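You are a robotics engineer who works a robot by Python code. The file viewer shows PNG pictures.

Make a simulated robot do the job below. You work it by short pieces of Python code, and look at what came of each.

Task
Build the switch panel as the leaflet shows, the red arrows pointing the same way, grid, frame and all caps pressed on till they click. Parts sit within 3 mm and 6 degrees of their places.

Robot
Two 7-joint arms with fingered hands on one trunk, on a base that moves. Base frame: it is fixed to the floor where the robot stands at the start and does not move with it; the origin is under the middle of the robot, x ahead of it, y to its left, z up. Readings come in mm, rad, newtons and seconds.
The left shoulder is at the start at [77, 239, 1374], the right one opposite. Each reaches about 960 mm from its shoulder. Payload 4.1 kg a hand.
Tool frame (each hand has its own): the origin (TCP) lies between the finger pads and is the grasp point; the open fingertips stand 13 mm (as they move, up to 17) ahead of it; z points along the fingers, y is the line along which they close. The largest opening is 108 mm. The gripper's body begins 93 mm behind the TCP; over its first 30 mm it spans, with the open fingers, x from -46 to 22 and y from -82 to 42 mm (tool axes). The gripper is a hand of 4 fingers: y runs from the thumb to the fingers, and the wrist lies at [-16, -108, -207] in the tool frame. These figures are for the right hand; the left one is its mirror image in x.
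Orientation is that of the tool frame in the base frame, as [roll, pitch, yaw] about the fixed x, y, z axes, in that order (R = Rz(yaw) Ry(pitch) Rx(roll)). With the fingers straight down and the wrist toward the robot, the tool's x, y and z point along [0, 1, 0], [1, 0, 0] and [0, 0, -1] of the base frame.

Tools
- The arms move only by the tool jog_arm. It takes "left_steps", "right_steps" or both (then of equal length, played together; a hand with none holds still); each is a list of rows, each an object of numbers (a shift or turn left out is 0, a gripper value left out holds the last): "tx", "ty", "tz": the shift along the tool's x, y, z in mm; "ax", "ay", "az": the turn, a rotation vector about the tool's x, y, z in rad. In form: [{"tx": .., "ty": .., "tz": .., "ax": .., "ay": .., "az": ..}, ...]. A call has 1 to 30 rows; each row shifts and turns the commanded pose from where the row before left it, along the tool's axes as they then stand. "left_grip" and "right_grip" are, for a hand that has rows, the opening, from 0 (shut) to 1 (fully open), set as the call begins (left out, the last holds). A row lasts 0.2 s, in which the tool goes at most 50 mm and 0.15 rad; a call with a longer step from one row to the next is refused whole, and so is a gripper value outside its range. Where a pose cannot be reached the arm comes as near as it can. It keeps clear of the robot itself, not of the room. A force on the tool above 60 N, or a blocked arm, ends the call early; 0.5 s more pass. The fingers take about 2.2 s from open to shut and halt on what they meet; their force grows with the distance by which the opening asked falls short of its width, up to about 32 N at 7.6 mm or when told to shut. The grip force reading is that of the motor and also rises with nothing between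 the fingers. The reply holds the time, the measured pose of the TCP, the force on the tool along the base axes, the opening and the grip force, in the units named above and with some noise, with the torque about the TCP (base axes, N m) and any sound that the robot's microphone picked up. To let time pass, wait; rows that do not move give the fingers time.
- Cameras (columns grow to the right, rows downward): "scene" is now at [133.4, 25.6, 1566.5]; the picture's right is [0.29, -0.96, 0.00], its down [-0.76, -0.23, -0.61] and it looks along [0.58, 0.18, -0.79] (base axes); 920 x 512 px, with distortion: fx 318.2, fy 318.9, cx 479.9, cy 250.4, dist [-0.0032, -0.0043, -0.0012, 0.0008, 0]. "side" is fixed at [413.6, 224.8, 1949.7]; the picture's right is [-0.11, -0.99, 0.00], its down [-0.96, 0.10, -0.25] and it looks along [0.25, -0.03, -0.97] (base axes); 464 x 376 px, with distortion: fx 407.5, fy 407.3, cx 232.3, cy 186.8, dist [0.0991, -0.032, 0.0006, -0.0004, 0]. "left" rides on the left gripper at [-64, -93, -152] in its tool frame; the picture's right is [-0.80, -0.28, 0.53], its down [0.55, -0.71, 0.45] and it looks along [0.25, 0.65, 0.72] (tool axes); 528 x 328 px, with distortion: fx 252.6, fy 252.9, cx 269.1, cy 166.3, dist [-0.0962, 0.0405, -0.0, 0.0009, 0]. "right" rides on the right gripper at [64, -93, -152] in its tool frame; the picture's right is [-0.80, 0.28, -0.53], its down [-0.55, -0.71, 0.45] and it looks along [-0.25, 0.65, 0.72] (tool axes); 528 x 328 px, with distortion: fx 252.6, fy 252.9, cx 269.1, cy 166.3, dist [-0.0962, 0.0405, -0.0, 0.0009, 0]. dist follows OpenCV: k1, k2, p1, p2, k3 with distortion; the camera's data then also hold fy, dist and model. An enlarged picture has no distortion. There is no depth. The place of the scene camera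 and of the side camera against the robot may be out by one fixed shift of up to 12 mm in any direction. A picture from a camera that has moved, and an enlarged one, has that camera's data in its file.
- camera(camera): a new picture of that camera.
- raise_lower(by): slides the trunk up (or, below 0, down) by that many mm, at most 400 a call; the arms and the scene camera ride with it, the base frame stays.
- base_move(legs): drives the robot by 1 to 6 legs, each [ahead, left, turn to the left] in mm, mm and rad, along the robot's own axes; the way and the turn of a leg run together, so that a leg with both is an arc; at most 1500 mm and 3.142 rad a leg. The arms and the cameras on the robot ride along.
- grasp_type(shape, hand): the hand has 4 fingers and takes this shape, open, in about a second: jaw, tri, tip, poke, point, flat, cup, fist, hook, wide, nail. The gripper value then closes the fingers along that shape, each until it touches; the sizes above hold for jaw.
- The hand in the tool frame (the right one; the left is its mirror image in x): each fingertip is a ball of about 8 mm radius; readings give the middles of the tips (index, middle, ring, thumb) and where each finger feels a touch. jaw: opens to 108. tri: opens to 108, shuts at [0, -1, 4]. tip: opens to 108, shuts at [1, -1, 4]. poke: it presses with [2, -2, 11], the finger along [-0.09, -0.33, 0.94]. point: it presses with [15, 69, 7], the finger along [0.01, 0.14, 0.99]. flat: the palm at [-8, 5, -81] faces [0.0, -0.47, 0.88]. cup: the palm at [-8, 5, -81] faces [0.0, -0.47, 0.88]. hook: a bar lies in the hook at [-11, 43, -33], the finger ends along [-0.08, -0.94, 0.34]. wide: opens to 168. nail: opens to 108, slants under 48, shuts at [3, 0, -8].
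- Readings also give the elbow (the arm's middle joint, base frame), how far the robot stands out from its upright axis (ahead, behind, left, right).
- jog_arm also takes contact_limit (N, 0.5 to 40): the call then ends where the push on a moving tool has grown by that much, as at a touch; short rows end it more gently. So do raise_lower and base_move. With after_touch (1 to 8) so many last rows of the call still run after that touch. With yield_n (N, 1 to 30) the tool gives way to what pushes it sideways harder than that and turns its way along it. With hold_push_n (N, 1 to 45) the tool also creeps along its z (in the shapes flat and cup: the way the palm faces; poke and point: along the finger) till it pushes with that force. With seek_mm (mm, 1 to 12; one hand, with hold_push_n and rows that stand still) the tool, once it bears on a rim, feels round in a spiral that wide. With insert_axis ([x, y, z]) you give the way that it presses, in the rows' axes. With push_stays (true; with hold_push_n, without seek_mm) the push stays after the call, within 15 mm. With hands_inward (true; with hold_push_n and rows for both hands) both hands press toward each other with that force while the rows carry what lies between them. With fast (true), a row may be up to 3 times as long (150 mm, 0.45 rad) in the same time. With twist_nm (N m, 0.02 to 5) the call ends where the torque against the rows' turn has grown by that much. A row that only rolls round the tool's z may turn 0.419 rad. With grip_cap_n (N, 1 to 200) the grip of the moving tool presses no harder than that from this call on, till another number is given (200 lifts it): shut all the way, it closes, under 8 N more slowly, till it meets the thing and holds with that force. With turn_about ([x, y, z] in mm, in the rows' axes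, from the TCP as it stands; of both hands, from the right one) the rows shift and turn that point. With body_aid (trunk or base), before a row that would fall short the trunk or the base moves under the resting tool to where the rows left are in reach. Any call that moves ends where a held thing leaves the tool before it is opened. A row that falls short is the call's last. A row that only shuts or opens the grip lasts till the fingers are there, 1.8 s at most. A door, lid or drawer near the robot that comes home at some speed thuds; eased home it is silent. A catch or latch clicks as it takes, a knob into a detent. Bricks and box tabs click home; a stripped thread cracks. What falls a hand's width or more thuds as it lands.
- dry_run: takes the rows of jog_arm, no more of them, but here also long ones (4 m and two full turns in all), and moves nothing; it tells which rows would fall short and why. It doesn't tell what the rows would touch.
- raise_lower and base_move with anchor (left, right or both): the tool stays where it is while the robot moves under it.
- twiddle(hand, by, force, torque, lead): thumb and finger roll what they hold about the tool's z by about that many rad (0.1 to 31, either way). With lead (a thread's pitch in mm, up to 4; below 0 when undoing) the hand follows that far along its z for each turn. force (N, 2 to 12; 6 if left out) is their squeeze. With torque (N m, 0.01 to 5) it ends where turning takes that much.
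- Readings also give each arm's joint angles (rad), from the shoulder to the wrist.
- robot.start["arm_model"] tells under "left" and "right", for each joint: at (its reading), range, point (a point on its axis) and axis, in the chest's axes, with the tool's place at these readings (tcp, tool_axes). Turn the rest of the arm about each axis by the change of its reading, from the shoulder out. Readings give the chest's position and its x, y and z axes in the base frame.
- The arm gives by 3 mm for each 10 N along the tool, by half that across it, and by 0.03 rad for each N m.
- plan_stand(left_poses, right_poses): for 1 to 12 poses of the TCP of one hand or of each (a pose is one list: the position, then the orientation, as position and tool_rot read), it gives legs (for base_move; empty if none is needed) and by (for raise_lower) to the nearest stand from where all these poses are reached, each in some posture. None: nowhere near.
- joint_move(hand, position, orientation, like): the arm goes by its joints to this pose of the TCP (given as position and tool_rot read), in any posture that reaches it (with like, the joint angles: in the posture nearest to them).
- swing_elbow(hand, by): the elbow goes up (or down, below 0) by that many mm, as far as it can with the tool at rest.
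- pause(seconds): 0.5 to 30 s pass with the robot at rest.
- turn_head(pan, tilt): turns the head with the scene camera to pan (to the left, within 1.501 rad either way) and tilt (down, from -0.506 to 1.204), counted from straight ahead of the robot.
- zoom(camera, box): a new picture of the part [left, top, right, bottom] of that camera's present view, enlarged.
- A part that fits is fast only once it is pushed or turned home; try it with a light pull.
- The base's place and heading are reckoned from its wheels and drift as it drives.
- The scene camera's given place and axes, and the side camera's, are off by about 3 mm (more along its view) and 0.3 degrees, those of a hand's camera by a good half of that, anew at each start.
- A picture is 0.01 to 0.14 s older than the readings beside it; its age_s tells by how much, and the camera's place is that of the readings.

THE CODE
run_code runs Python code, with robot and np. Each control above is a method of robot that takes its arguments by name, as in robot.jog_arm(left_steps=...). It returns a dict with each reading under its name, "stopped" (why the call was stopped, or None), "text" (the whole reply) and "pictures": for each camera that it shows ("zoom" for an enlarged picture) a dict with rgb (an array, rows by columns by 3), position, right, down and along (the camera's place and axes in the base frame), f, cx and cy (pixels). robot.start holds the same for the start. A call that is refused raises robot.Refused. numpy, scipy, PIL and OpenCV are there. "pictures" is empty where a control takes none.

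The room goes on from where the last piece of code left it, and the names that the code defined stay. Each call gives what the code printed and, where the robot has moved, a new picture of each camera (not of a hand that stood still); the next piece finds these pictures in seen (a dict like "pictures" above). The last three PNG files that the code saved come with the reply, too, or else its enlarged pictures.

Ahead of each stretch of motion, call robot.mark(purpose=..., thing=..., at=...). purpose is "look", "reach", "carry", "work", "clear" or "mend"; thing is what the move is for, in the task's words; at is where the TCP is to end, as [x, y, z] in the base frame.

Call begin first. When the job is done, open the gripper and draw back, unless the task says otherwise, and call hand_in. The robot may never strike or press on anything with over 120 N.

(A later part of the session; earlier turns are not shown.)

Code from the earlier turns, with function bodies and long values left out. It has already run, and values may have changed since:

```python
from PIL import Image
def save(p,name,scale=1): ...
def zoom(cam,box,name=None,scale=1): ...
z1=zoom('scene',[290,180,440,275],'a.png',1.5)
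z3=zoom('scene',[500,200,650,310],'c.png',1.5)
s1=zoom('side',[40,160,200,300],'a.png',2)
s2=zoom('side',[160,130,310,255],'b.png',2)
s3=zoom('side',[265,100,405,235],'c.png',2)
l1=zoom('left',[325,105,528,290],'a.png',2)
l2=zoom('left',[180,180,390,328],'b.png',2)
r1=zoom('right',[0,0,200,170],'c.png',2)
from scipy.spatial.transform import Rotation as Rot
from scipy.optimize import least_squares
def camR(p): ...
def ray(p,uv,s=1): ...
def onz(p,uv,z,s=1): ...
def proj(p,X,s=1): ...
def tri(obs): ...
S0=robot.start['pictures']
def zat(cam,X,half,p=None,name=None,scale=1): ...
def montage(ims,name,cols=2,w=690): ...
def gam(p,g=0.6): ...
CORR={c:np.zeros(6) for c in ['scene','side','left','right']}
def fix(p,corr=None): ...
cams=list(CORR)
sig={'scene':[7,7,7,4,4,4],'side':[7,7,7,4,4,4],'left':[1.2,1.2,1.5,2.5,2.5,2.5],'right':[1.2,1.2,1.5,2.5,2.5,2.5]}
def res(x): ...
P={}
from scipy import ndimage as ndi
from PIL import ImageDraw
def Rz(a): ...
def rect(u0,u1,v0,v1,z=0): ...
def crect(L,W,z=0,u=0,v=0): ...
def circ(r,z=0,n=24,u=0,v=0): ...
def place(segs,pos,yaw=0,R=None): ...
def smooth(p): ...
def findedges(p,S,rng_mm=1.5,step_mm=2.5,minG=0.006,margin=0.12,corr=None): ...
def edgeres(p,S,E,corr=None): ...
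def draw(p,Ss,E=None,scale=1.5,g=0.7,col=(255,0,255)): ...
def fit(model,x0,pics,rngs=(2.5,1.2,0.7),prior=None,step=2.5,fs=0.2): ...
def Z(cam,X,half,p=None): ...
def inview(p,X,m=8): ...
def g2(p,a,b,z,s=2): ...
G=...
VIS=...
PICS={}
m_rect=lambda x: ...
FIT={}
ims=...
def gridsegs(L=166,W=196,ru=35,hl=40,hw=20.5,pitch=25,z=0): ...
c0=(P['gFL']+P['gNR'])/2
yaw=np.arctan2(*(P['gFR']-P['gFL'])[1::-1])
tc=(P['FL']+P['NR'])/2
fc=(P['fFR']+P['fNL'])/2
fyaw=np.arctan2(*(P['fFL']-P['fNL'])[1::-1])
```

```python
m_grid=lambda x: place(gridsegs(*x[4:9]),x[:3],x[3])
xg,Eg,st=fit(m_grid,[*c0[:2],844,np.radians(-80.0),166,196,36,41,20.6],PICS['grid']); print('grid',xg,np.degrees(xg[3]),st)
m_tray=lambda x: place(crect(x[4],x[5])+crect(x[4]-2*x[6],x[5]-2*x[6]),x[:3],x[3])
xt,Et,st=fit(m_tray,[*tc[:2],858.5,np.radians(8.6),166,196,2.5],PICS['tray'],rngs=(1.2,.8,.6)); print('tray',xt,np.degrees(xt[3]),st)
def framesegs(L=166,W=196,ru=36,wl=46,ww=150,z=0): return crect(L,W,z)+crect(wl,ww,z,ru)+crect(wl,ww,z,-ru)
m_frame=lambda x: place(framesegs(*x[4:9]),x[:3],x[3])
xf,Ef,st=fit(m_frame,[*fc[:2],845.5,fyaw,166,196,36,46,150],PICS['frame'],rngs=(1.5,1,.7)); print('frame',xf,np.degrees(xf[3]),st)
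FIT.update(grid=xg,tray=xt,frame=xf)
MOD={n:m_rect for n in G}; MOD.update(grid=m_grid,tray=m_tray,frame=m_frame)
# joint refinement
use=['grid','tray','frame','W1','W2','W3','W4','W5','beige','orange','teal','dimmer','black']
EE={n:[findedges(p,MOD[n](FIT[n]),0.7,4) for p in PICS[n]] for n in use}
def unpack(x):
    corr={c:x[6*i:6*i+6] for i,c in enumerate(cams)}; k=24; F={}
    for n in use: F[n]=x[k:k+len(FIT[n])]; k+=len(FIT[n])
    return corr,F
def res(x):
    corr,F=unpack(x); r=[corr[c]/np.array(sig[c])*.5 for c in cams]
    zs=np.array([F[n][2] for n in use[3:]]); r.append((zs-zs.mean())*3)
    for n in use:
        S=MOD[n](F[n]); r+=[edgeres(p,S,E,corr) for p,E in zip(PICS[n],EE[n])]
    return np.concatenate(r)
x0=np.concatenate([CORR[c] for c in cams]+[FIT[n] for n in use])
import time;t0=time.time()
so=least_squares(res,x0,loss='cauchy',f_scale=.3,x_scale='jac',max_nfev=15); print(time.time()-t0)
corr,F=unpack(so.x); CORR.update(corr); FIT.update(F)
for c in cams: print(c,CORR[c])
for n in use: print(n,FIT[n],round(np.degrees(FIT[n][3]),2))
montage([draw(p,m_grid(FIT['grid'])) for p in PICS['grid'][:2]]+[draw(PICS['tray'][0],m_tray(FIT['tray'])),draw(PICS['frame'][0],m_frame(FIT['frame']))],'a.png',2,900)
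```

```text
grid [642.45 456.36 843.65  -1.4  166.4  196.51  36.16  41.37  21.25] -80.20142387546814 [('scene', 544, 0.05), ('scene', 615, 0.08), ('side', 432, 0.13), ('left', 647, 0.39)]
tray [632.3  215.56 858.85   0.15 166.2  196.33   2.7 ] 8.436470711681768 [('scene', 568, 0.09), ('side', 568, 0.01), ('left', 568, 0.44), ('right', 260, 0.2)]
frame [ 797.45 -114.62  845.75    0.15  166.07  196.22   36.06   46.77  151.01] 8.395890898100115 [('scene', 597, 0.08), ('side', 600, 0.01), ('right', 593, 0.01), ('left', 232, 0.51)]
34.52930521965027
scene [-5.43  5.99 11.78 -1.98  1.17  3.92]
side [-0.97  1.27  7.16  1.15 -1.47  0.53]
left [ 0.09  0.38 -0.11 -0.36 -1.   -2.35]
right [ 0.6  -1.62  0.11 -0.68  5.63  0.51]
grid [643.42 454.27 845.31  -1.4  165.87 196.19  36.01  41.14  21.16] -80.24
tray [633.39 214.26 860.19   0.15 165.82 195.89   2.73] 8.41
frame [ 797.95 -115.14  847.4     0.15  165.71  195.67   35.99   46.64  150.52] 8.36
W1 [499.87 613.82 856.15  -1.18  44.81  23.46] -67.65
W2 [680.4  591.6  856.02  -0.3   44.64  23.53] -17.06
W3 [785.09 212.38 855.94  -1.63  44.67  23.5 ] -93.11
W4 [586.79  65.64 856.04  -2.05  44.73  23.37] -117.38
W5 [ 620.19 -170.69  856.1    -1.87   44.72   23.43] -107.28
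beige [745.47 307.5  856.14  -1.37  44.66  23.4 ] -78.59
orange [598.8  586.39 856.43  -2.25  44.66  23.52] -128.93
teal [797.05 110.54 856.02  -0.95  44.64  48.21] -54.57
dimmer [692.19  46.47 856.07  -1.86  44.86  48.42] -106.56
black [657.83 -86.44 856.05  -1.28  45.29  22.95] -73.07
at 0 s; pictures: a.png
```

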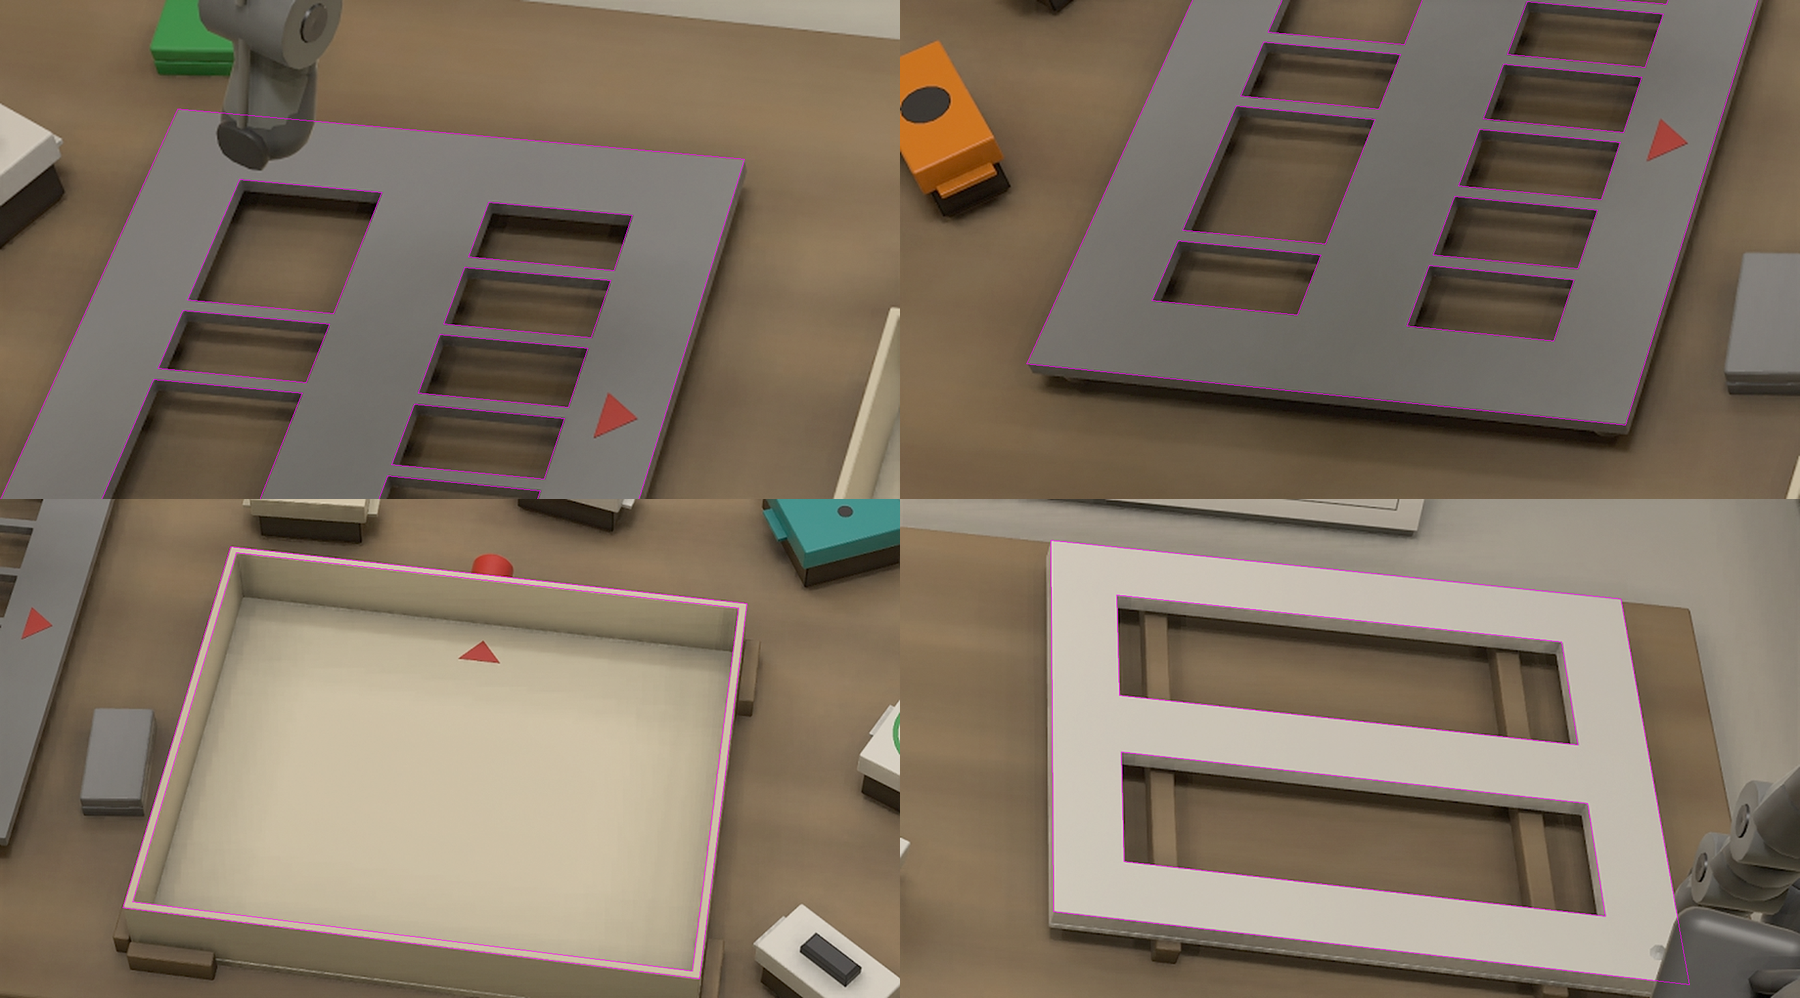

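```python
for n in ['yellow','grey','green','red','blue']:
    x0=FIT[n].copy(); x0[:3]+=np.array([1,-2,1.5]) if n!='yellow' else np.array([1,-1.3,1.3])
    x,Es,st=fit(m_rect,x0,PICS[n],rngs=(1.5,1,0.7),step=1.5); FIT[n]=x; print(n,x,round(np.degrees(x[3]),1),st)
def modsegs(W=23.6,tp=8,H=24,bl=40,bw=20,tl=53,tw=16,tt=2):
    s=crect(45,W)+crect(45,W,-tp)+crect(bl,bw,-H)+crect(tl,tw,-tp+tt)
    return s
x=FIT['W4']
zr=Z('right',x[:3]+[0,0,-10],42,fix(S0['right'])); zs=Z('scene',x[:3]+[0,0,-10],60,fix(S0['scene']))
x3=FIT['W3']; zs3=Z('scene',x3[:3]+[0,0,-10],60,fix(S0['scene'])); zr3=Z('right',x3[:3]+[0,0,-10],45,fix(S0['right']))
stub=crect(22,8,0)+crect(20,6,4)
montage([draw(p,place(modsegs()+stub,xx[:3],xx[3]),scale=2,g=.5) for p,xx in ((zr,x),(zs,x),(zr3,x3),(zs3,x3))],'a.png',2,900)
# shelf & leaflet
fs_,fd_=fix(S0['scene']),fix(S0['side'])
for nm,a,b in [('pink/green',(361,69),(63,108)),('green/red',(439,74),(158,87)),('red/or',(521,78),(249,66)),('or/blue',(606,84),(336,45))]:
    print(nm,tri([(fs_,a,1),(fd_,b,1)]))
print('leaflet bottom L',tri([(fs_,(473,197),1),(fd_,(199,133),1)]),'R',tri([(fs_,(603,210),1),(fd_,(335,101),1)]))
print('wall corner',onz(fs_,(640,170),820), onz(fs_,(655,235),820))
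```

```text
yellow [805.9  288.19 840.8   -2.33  41.79  22.02] -133.3 [('scene', 82, 0.04), ('side', 82, 0.05), ('left', 82, 0.08)]
grey [610.2  334.89 840.67   0.28  41.02  21.46] 15.9 [('scene', 82, 0.14), ('side', 82, 0.05), ('left', 82, 0.07)]
green [765.66 558.79 840.54  -1.31  41.47  21.97] -74.9 [('scene', 46, 0.07), ('side', 82, 0.03)]
red [706.75 663.78 839.89  -1.2   41.57  21.84] -69.0 [('scene', 71, 0.32), ('side', 82, 0.06), ('left', 82, 0.05)]
blue [552.98 651.77 841.16  -1.68  41.38  22.15] -96.5 [('scene', 82, 0.09), ('side', 82, 0.09)]
pink/green (array([ 778.92,  503.9 , 1234.83]), [1.2, 1.2])
green/red (array([ 805.16,  327.34, 1234.93]), [0.9, 0.9])
red/or (array([ 828.97,  150.53, 1238.79]), [0.4, 0.4])
or/blue (array([ 855.18,  -22.54, 1237.45]), [0.9, 0.9])
leaflet bottom L (array([871.91, 277.54, 826.62]), [1.6, 1.6]) R (array([ 927.38, -132.98,  831.19]), [0.9, 0.9])
wall corner [1182.77 -250.75  820.  ] [ 877.87 -293.18  820.  ]
at 0 s; pictures: a.png
```

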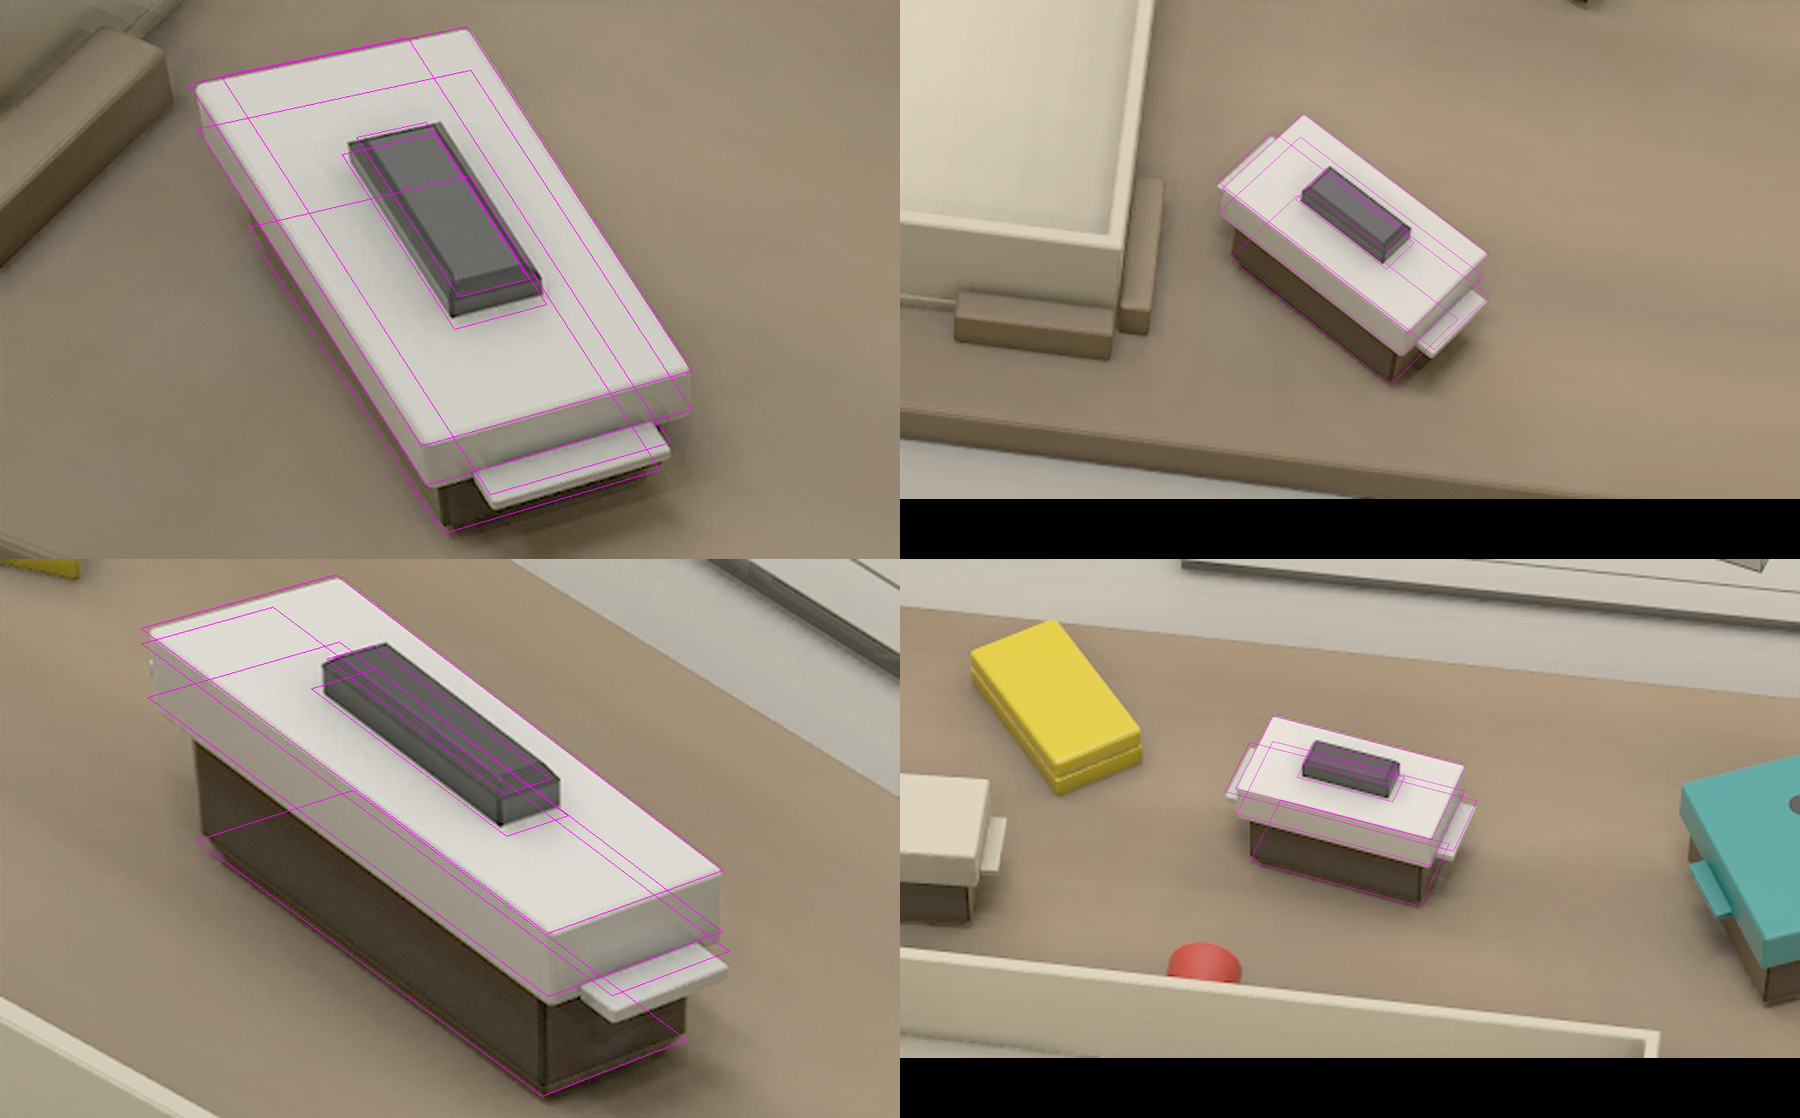

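```python
TY=FIT['tray'][3]; TC=FIT['tray'][:3].copy()
def uvz(X): return (np.array(X,float)-[TC[0],TC[1],0])@Rz(TY)
fs_,fd_=fix(S0['scene']),fix(S0['side'])
kb=tri([(fix(z3),(996,493),1.5),(fix(s3),(662,411),2)]); ko=tri([(fix(z1),(390,316),1.5),(fix(s1),(137,365),2)]); print(kb,ko)
PICS['kb']=[Z(c,kb[0],45,fix(S0[c])) for c in ('scene','side','right')]
PICS['ko']=[Z(c,ko[0],40,fix(S0[c])) for c in ('scene','side','left')]
print('robot',uvz([0,0,0]))
for n in FIT: print(n,uvz(FIT[n][:3]),round(np.degrees(FIT[n][3]-TY),1))
print('table near-left',uvz(onz(fs_,(275,273),822)),uvz(onz(fd_,(42,309),822)),'far-left',uvz(onz(fd_,(14,128),822)))
print('table right',uvz(onz(fd_,(372,45),822)),uvz(onz(fd_,(425,180),822)))
print('floor pts',[uvz(onz(fs_,uv,0)) for uv in [(357,367),(585,390),(380,322),(585,350),(340,440),(592,500),(300,390)]])
print('base front',[onz(fd_,uv,250) for uv in [(262,325),(320,322),(357,345),(232,370)]])
montage([gam(p) for p in PICS['kb']+PICS['ko']],'a.png',3,520)
save(gam(zoom('scene',[0,0,460,400])),'b.png',1.5)
save(gam(zoom('side',[0,0,464,376])),'c.png',2.5)
```

```text
(array([ 695.14, -187.14,  843.53]), [0.5, 0.5]) (array([635.3 , 669.66, 841.1 ]), [0.3, 0.3])
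robot [-657.91 -119.35    0.  ]
W1 [-73.66 414.79 856.15] -76.1
W2 [101.67 366.4  856.02] -25.5
W3 [149.8  -24.05 855.94] -101.5
W4 [ -67.84 -140.22  856.04] -125.8
W5 [ -69.34 -378.89  856.1 ] -115.7
beige [124.51  75.84 856.14] -87.0
orange [ 20.2  373.19 856.43] -137.3
black [ -19.79 -301.05  856.05] -81.5
teal [ 146.73 -126.54  856.02] -63.0
dimmer [  33.63 -174.59  856.07] -115.0
yellow [181.47  47.9  840.8 ] -141.7
grey [ -5.3  122.71 840.67] 7.5
green [181.22 321.49 840.54] -83.3
red [138.3  433.95 839.89] -77.4
blue [-15.57 444.56 841.16] -104.9
grid [ 45.01 235.96 845.31] -88.7
tray [  0.     0.   860.19] 0.0
frame [ 114.63 -349.93  847.4 ] -0.1
table near-left [-127.32  522.38  822.  ] [-126.05  527.8   822.  ] far-left [392.04 535.63 822.  ]
table right [ 390.97 -552.21  822.  ] [ -50.92 -553.94  822.  ]
floor pts [array([-129.97,  550.59,    0.  ]), array([ -75.65, -529.13,    0.  ]), array([110.16, 518.33,   0.  ]), array([ 115.14, -538.68,    0.  ]), array([-432.26,  507.79,    0.  ]), array([-480.68, -535.98,    0.  ]), array([-269.58,  772.73,    0.  ])]
base front [array([282.55, 125.83, 250.  ]), array([ 271.07, -100.17,  250.  ]), array([ 176.94, -225.65,  250.  ]), array([137.68, 259.02, 250.  ])]
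at 0 s; pictures: a.png, b.png, c.png
```

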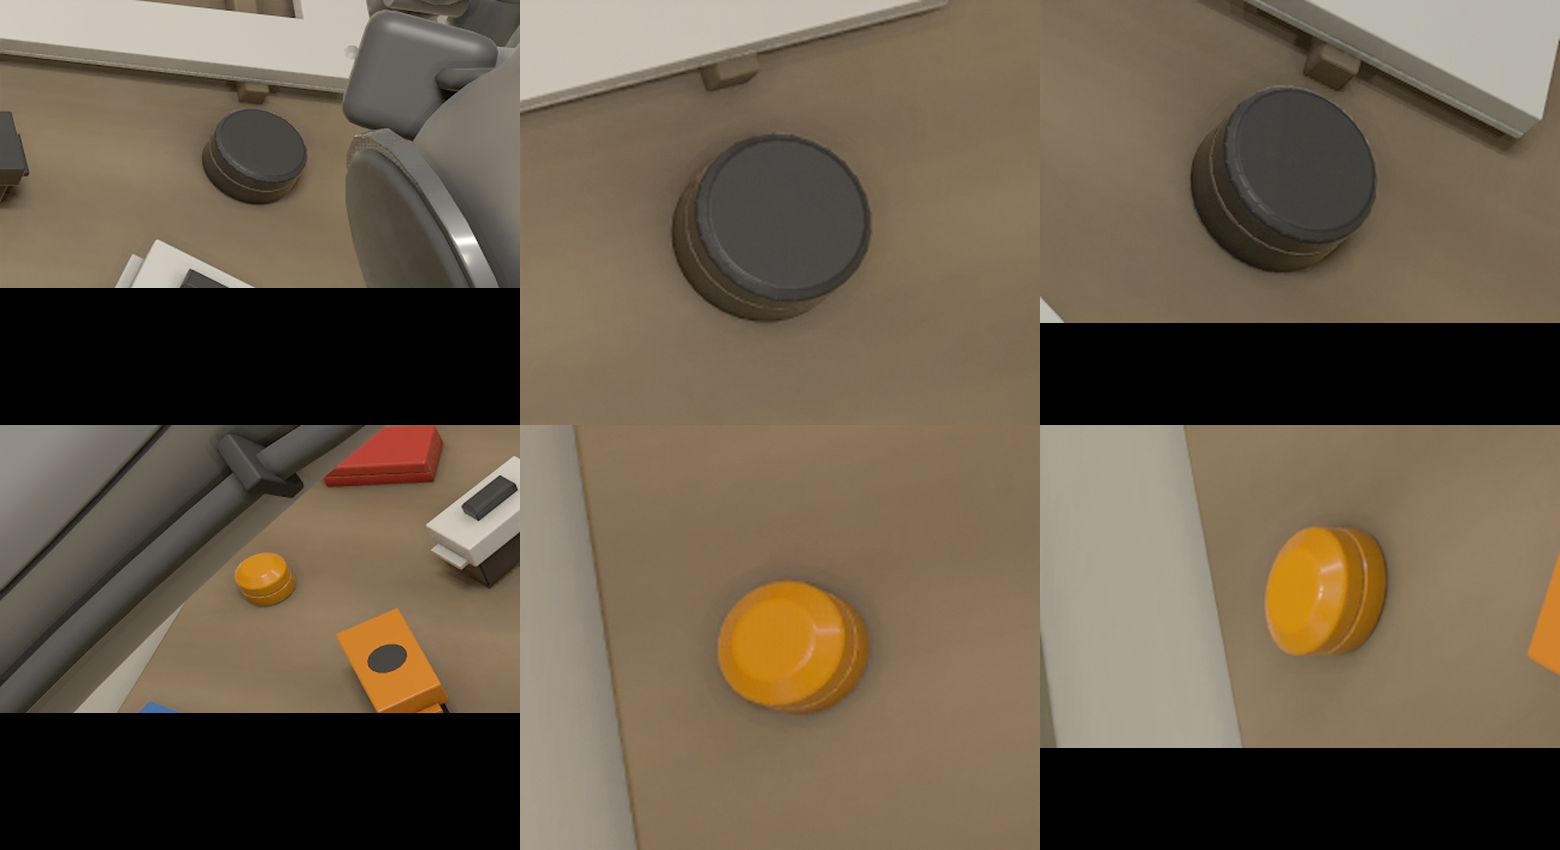

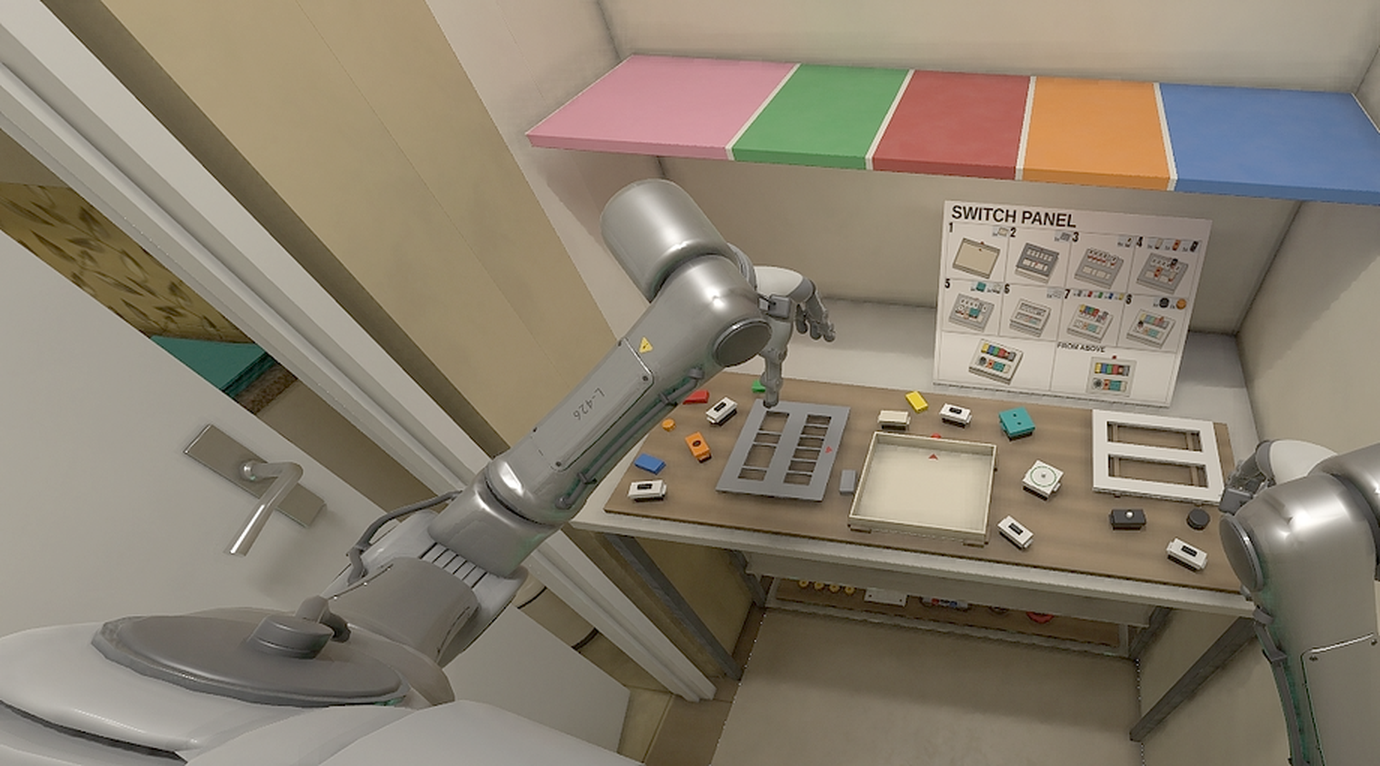

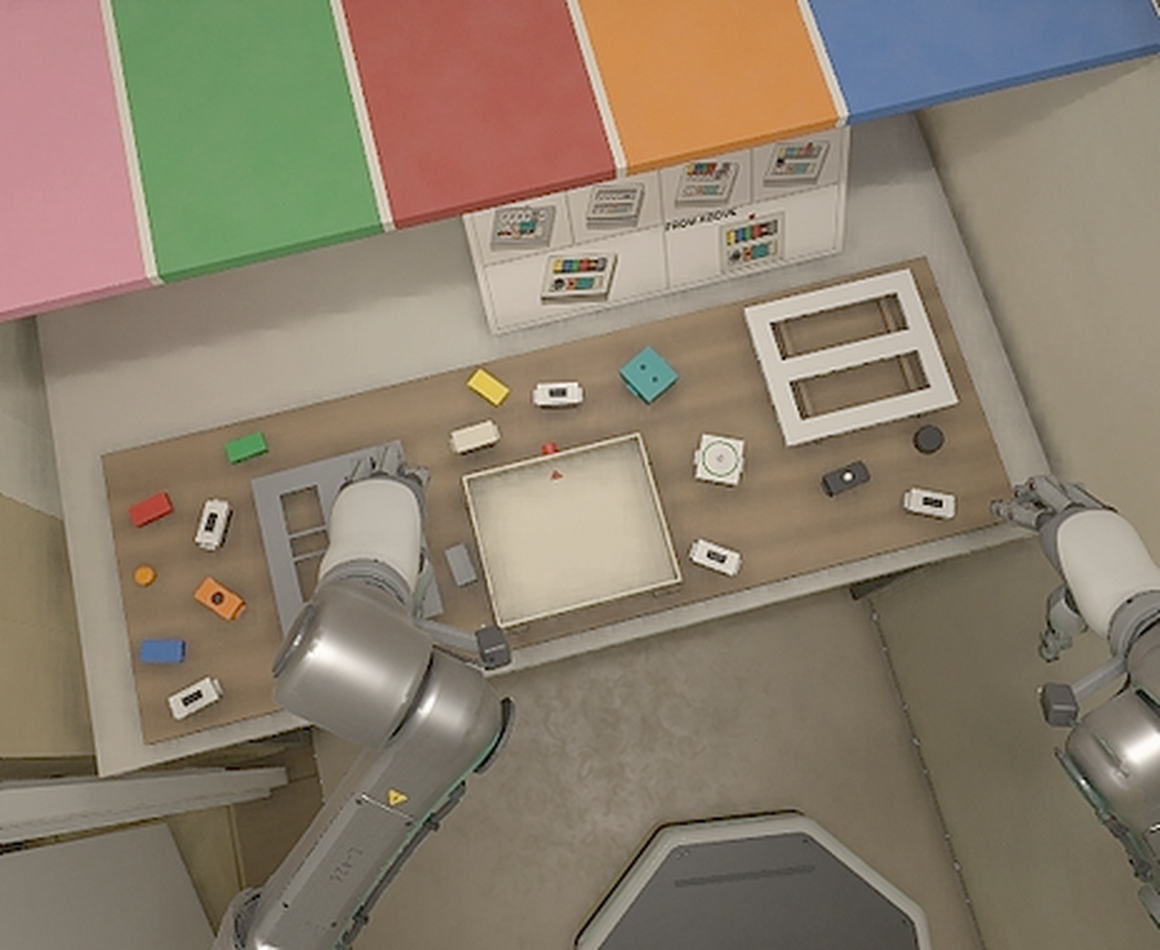

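```python
AM=robot.start['arm_model']
def FK(hand,q):
    m=AM[hand]; R=np.eye(3); t=np.zeros(3); pts=[];axs=[]
    for i in range(7):
        p=np.array(m['point'][i]);a=np.array(m['axis'][i]);a=a/np.linalg.norm(a)
        pts.append(R@p+t);axs.append(R@a)
        Ri=Rot.from_rotvec(a*(q[i]-m['at'][i])).as_matrix()
        t=R@(p-Ri@p)+t; R=R@Ri
    return R@np.array(m['tcp'])+t, R@np.array(m['tool_axes']).T, np.array(pts),np.array(axs)
def chest(r): return np.array(r['chest position'],float),np.array(r['chest axes'],float).T
cp,cR=chest(robot.start)
print('shelf ends',uvz(onz(fs_,(738,97),1236)),uvz(onz(fs_,(252,63),1236)),uvz(onz(fs_,(704,40),1236)),uvz(onz(fs_,(308,18),1236)))
def cyl(A,B,r,n=16):
    a=(B-A)/np.linalg.norm(B-A); e1=np.cross(a,[0,0,1.]);e1/=np.linalg.norm(e1);e2=np.cross(a,e1)
    t=np.linspace(0,2*np.pi,n+1); c=r*(np.cos(t)[:,None]*e1+np.sin(t)[:,None]*e2)
    return np.array([(X+c[i],X+c[i+1]) for X in (A,B) for i in range(n)]+[(A+c[i],B+c[i]) for i in range(0,n,4)])
Ss=[]
for h,sg in (('left',1),('right',-1)):
    _,_,pts,axs=FK(h,robot.start[h+'_joint angles']); pts=pts@cR.T+cp; axs=axs@cR.T
    Ss.append(cyl(pts[5]-sg*axs[5]*45,pts[5]+sg*axs[5]*105,45)); Ss.append(cyl(pts[3]-axs[3]*60,pts[3]+axs[3]*60,55)); Ss.append(cyl(pts[4],pts[5]+sg*axs[5]*66,40))
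a=zoom('scene',[100,0,920,456]);a['cam']='scene';b=zoom('side',[0,0,464,376]);b['cam']='side'
save(draw(a,Ss,scale=1.5),'a.png');save(draw(b,Ss,scale=2.2),'b.png')
r=robot.camera(camera='left'); print(r.keys()); 
r=robot.dry_run(left_steps=[{'tz':150}]); print(r)
```

```text
shelf ends [ 172.83 -524.19 1236.  ] [ 179.42  528.   1236.  ] [ 466.34 -537.52 1236.  ] [ 475.16  538.77 1236.  ]
dict_keys(['stopped', 'text', 'taken', 'pictures'])
{'stopped': None, 'text': 'every row is in reach\nleft fingertips at the last pose, as now bent (base frame): [[639.0, 336.0, 945.0], [640.0, 355.0, 945.0], [640.0, 373.0, 949.0], [517.0, 352.0, 947.0]]', 'every row is in reach': '', 'left fingertips at the last pose, as now bent (base frame)': [[639.0, 336.0, 945.0], [640.0, 355.0, 945.0], [640.0, 373.0, 949.0], [517.0, 352.0, 947.0]], 'pictures': {}}
at 0 s; pictures: scene, side, a.png, b.png
```

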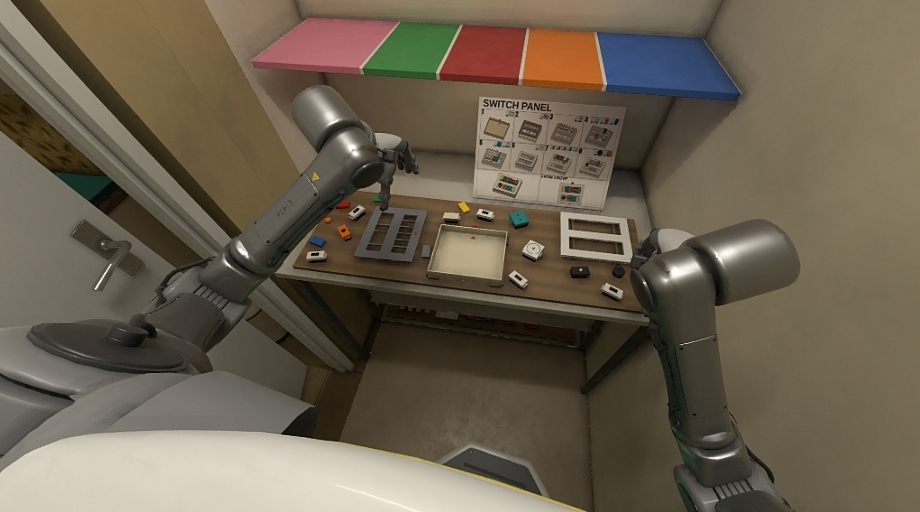

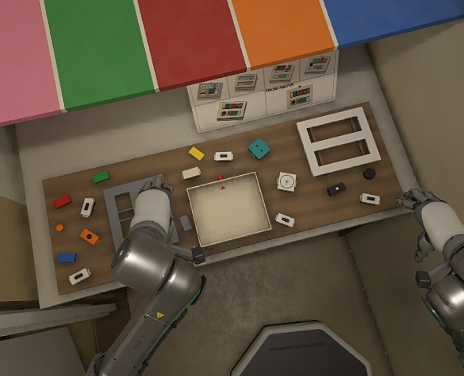

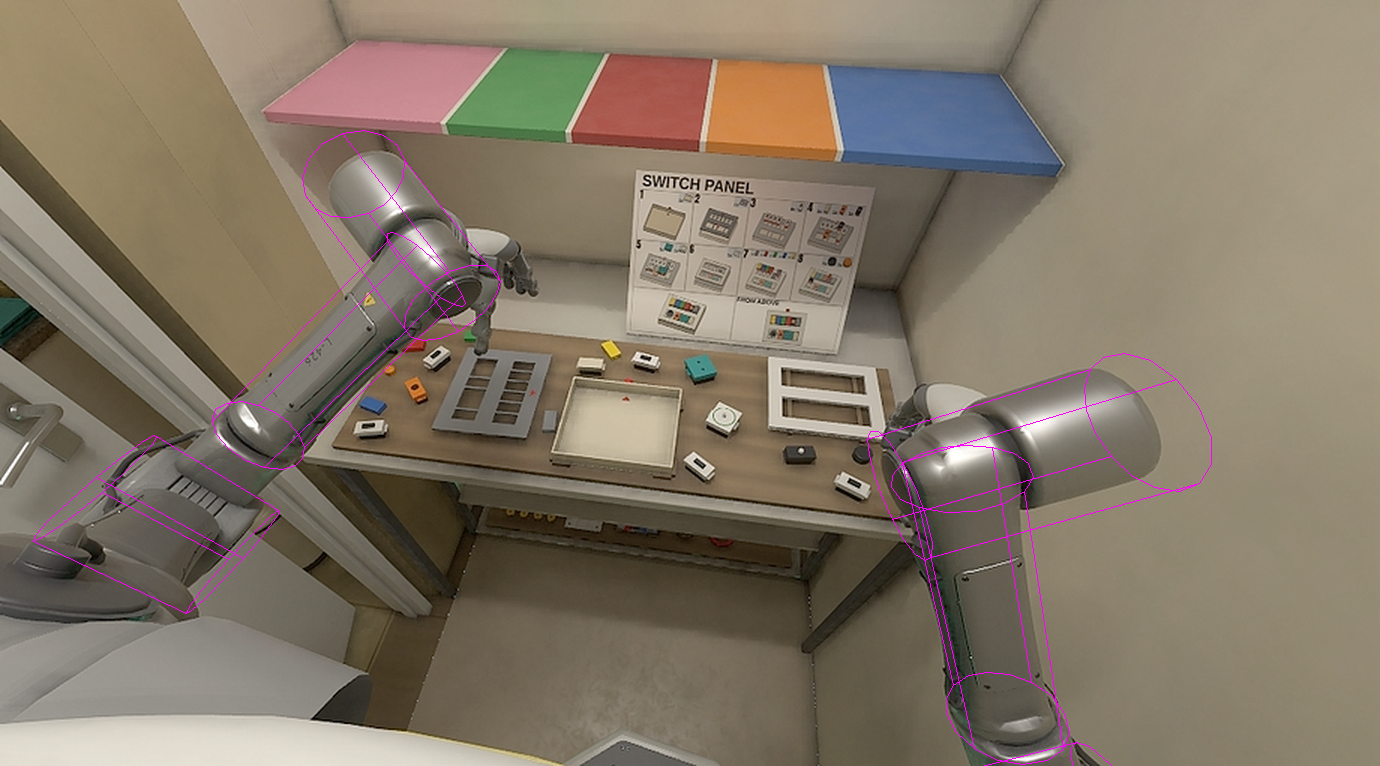

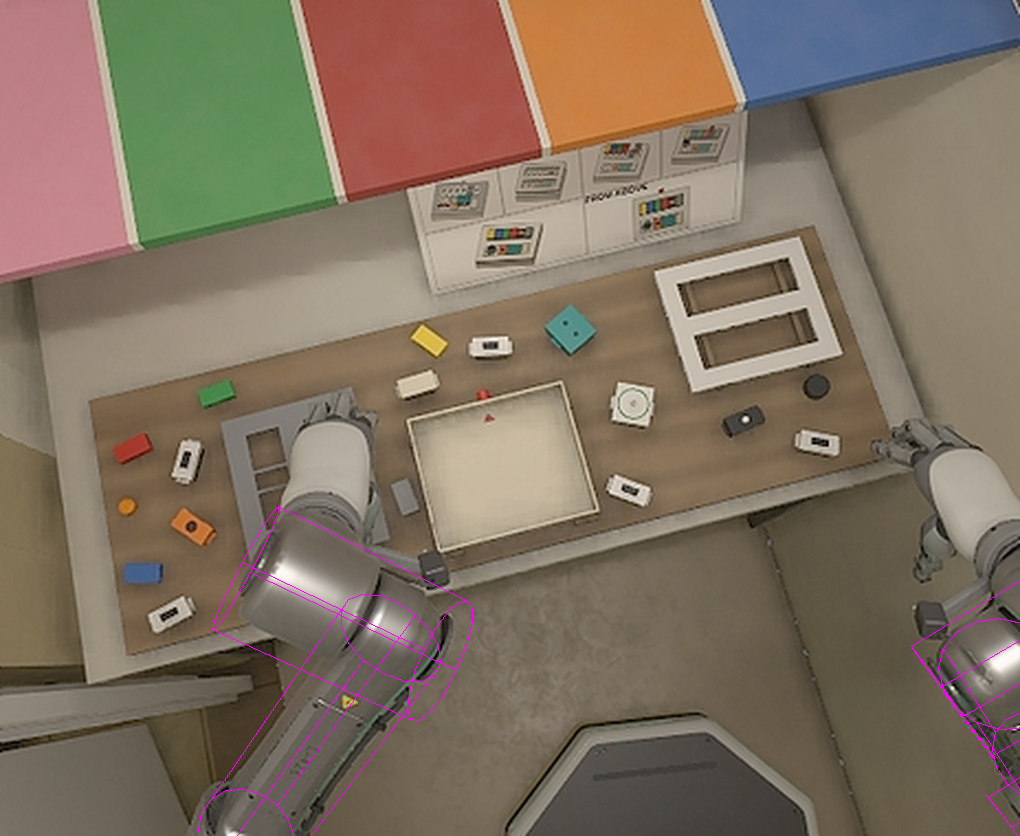

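```python
def Rtool(yaw):  # fingers down, tool y along heading yaw
    return Rz(yaw)@np.array([[0,1,0],[1,0,0],[0,0,-1.]])
def jac(hand,q):
    p,R,pts,axs=FK(hand,q); return p,R,np.vstack([np.cross(axs,p-pts).T,axs.T*200]),pts,axs
def track(hand,q,p1,R1,n=12,k=0.0):
    rg=np.array(AM[hand]['range']); q=np.array(q,float); p0,R0,_,_=FK(hand,q); rv=Rot.from_matrix(R1@R0.T).as_rotvec()
    for s in list(np.linspace(0,1,n+1)[1:])+[1]*3:
        pt=p0+s*(p1-p0);Rt=Rot.from_rotvec(rv*s).as_matrix()@R0
        for it in range(2):
            p,R,J,pts,axs=jac(hand,q); e=np.concatenate([pt-p,200*Rot.from_matrix(Rt@R.T).as_rotvec()])
            Jp=J.T@np.linalg.inv(J@J.T+25*np.eye(6)); g=-((q-rg.mean(1))/(rg[:,1]-rg[:,0])*2)**3
            q=np.clip(q+Jp@e+(np.eye(7)-Jp@J)@g*k,rg[:,0]+.02,rg[:,1]-.02)
    p,R,J,pts,axs=jac(hand,q); return q,np.linalg.norm(np.concatenate([p1-p,200*Rot.from_matrix(R1@R.T).as_rotvec()])),pts,axs
PL={'left':[('grid',45,202,843,-88.7),('W1',-74,415,856,104),('W2',102,366,856,-25.5),('beige',124,76,856,-87),('orange',20,373,856,43),('W3',150,-24,856,-101),('W3',150,-24,856,78),('teal',147,-126,856,-63),('yellow',181,48,843,38),('grey',-5,123,843,7),('green',181,321,843,-83),('green',181,321,843,97),('red',138,434,843,103),('blue',-16,445,843,75),('ko',68,450,843,20),('far1',36,62,875,0),('near6',-36,-62,875,0)],
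'right':[('W4',-68,-140,856,54),('W5',-69,-379,856,64),('W5x',-69,-379,856,-26),('W5r',-69,-379,856,-116),('black',-20,-301,856,98.5),('teal',147,-126,856,117),('teal',147,-126,856,-63),('dimmer',34,-175,856,65),('W3',150,-24,856,78),('frame',115,-350,845,0),('kb',2,-406,845,0),('far4',36,-12,875,0),('near1',-36,50,875,0),('far6x',36,-62,875,-90),('far6x',36,-62,875,90)]}
def teststand(u0,v0,hd,dz):
    C=np.array([u0+4,v0,1372.4+dz]);RC=Rz(hd)
    for h in PL:
        sg=1 if h=='left' else -1
        qh,_,_,_=track(h,robot.start[h+'_joint angles'],RC.T@(np.array([0,sg*120,930.])-C),RC.T@Rtool(0),k=.05)
        for n,u,v,z,yw in PL[h]:
            q,e,pts,axs=track(h,qh,RC.T@(np.array([u,v,z])-C),RC.T@Rtool(np.radians(yw)),k=.05)
            W=pts@RC.T+C; print(h[0],n.ljust(7),yw,'err %.0f'%e,'elbow',W[3].round(),'wrist',W[5].round(),q)
teststand(-520,-10,0,0)
```

```text
l grid    -88.7 err 0 elbow [-204.  475. 1199.] wrist [  59.  311. 1050.] [ 0.72  0.87 -1.13  1.58  1.65 -0.83 -1.02]
l W1      104 err 0 elbow [-391.  283.  997.] wrist [ -64.  306. 1063.] [ 0.07  0.15 -0.07  1.69 -0.49 -1.92  1.75]
l W2      -25.5 err 0 elbow [-302.  518. 1166.] wrist [  11.  427. 1063.] [ 0.38  0.96 -0.79  1.59  0.87 -0.64  0.19]
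l beige   -87 err 0 elbow [-136.  362. 1179.] wrist [ 134.  185. 1063.] [ 0.87  0.56 -1.11  1.29  1.56 -0.89 -0.9 ]
l orange  43 err 0 elbow [-392.  408. 1039.] wrist [ -70.  311. 1063.] [ 0.07  0.53 -0.43  1.79 -0.11 -1.41  1.29]
l W3      -101 err 0 elbow [ -98.  222. 1193.] wrist [ 186.   79. 1063.] [ 1.03  0.22 -1.07  0.8   1.68 -1.07 -1.28]
l W3      78 err 2 elbow [-164.   32. 1186.] wrist [ 110. -126. 1062.] [ 1.05 -0.32 -0.92  0.26  0.23 -1.54  2.25]
l teal    -63 err 0 elbow [-127.  208. 1150.] wrist [ 112.  -22. 1063.] [ 0.92  0.15 -1.16  1.07  0.97 -0.73 -0.09]
l yellow  38 err 0 elbow [-196.  175. 1083.] wrist [  86.   -6. 1050.] [ 0.67 -0.01 -0.74  0.96 -0.19 -1.38  1.54]
l grey    7 err 0 elbow [-365.  348. 1018.] wrist [-114.  126. 1050.] [ 0.16  0.39 -0.84  1.85 -0.19 -1.33  1.09]
l green   -83 err 1 elbow [-111.  343. 1207.] wrist [ 182.  430. 1051.] [ 0.94  0.51 -0.68  0.42  1.68 -1.27 -1.69]
l green   97 err 0 elbow [-150.  228. 1121.] wrist [ 178.  212. 1050.] [ 0.77  0.13 -0.28  0.63 -0.22 -1.59  2.01]
l red     103 err 0 elbow [-185.  294. 1095.] wrist [ 147.  325. 1050.] [ 0.63  0.26 -0.16  0.81 -0.24 -1.63  1.93]
l blue    75 err 0 elbow [-394.  369. 1020.] wrist [ -60.  345. 1050.] [ 0.06  0.4  -0.23  1.67 -0.24 -1.62  1.54]
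l ko      20 err 0 elbow [-371.  482. 1095.] wrist [ -39.  428. 1050.] [ 0.14  0.77 -0.46  1.6   0.24 -0.97  0.95]
l far1    0 err 0 elbow [-304.  318. 1028.] wrist [ -72.   78. 1082.] [ 0.32  0.32 -0.88  1.79 -0.1  -1.37  1.03]
l near6   0 err 0 elbow [-325.  228. 1009.] wrist [-144.  -46. 1082.] [ 0.28  0.09 -1.05  1.73 -0.3  -1.51  1.14]
r W4      54 err 0 elbow [-360. -477. 1075.] wrist [-118. -237. 1063.] [ 0.18  0.7  -0.87  2.08  0.52 -0.96  0.1 ]
r W5      64 err 0 elbow [-388. -596. 1217.] wrist [-102. -483. 1063.] [ 0.14  1.19 -0.7   1.92  1.43 -0.68 -0.73]
r W5x     -26 err 0 elbow [-502. -415. 1029.] wrist [-173. -346. 1063.] [-0.21  0.47 -0.32  2.03 -0.13 -1.25  0.92]
r W5r     -116 err 0 elbow [-357. -205. 1002.] wrist [ -36. -275. 1063.] [ 0.17 -0.12  0.11  1.59 -0.77 -1.93  1.79]
r black   98.5 err 0 elbow [-281. -541. 1182.] wrist [  12. -406. 1063.] [ 0.46  0.98 -0.82  1.71  1.64 -1.09 -1.25]
r teal    117 err 0 elbow [-100. -286. 1193.] wrist [ 210. -215. 1063.] [ 0.99  0.31 -0.9   0.7   1.65 -1.39 -1.71]
r teal    -63 err 0 elbow [-225. -167. 1067.] wrist [  83.  -37. 1063.] [ 0.58 -0.13 -0.41  1.   -0.49 -1.6   1.67]
r dimmer  65 err 0 elbow [-272. -478. 1116.] wrist [   3. -280. 1063.] [ 0.43  0.74 -0.84  1.79  1.   -0.89 -0.32]
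r W3      78 err 0 elbow [-140. -312. 1141.] wrist [ 143. -133. 1063.] [ 0.82  0.34 -0.93  1.17  1.26 -0.94 -0.69]
r frame   0 err 0 elbow [-325. -437. 1059.] wrist [   7. -366. 1052.] [ 0.25  0.56 -0.44  1.58  0.29 -0.99  0.54]
r kb      0 err 0 elbow [-439. -489. 1072.] wrist [-106. -422. 1052.] [-0.05  0.7  -0.36  1.85  0.31 -0.95  0.55]
r far4    0 err 0 elbow [-316. -249. 1011.] wrist [ -72.  -28. 1082.] [ 0.29  0.07 -0.82  1.65 -0.25 -1.39  0.93]
r near1   0 err 0 elbow [-359. -211. 1001.] wrist [-144.   34. 1082.] [ 0.19 -0.03 -0.95  1.68 -0.41 -1.46  1.  ]
r far6x   -90 err 0 elbow [-286.  -87. 1063.] wrist [  20.   46. 1082.] [ 0.45 -0.38 -0.3   1.09 -0.75 -1.93  2.01]
r far6x   90 err 0 elbow [-191. -408. 1128.] wrist [  52. -170. 1082.] [ 0.66  0.57 -0.97  1.67  1.24 -1.02 -0.65]
at 0 s; pictures: none, as the robot has not moved
```

```python
ST=dict(robot.start); LOG=[]
def upd(r):
    for k,v in r.items():
        if k!='pictures': ST[k]=v
    LOG.append({k:v for k,v in r.items() if k!='pictures'}); return r
def pose(h): return np.array(ST[h+'_position'],float),Rot.from_euler('xyz',ST[h+'_tool_rot']).as_matrix()
def W(u,v,z): return Rz(TY)@np.array([u,v,0.])+[TC[0],TC[1],z]
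robot.mark(purpose='reach',thing='grid',at=W(45,202,900).round().tolist())
r=upd(robot.swing_elbow(hand='left',by=-70)); print(r['text'])
```

```text
time_s: 1.1
left_position: [580.5, 344.6, 1097.9]
left_tool_rot: [-3.141, 0.005, 1.571]
left_wrist_force: [-0.3, -0.1, 0.4]
left_ft_torque: [0.0, -0.04, -0.01]
left_gripper_width: 107.5
left_gripper_force: 0.0
left_shape: jaw
left_fingertips: [[-9.2, 61.5, 3.5], [9.0, 61.8, 3.3], [28.0, 62.1, -0.6], [6.7, -61.1, 2.4]]
left_joint angles: [0.346, 0.433, 0.017, 2.187, 0.387, -1.834, 0.321]
left_elbow: [239.8, 389.5, 1058.9]
right_position: [505.8, -157.7, 1073.1]
right_tool_rot: [-3.14, 0.002, 1.571]
right_wrist_force: [-0.5, 0.0, -0.8]
right_ft_torque: [0.04, 0.02, -0.02]
right_gripper_width: 107.6
right_gripper_force: 0.1
right_shape: jaw
right_fingertips: [[9.7, 61.4, 3.8], [-9.9, 62.4, 4.1], [-28.4, 61.7, -0.2], [-7.1, -60.3, 1.2]]
right_joint angles: [0.298, 0.187, -0.469, 2.363, -0.047, -1.979, 0.56]
right_elbow: [214.0, -287.3, 1021.9]
trunk travel left (down, up): [-880.0, 60.0]
robot x, y, heading: [0.4, -1.8, 0.001]
stands out: [661.0, 289.0, 463.0, 365.0]
chest position: [4.5, 1.5, 1373.7]
chest axes: [[1.0, 0.0001, -0.0033], [-0.0001, 1.0, -0.0001], [0.0033, 0.0001, 1.0]]
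head pan, tilt: [0.297, 0.913]
at 1 s; pictures: scene, side
```

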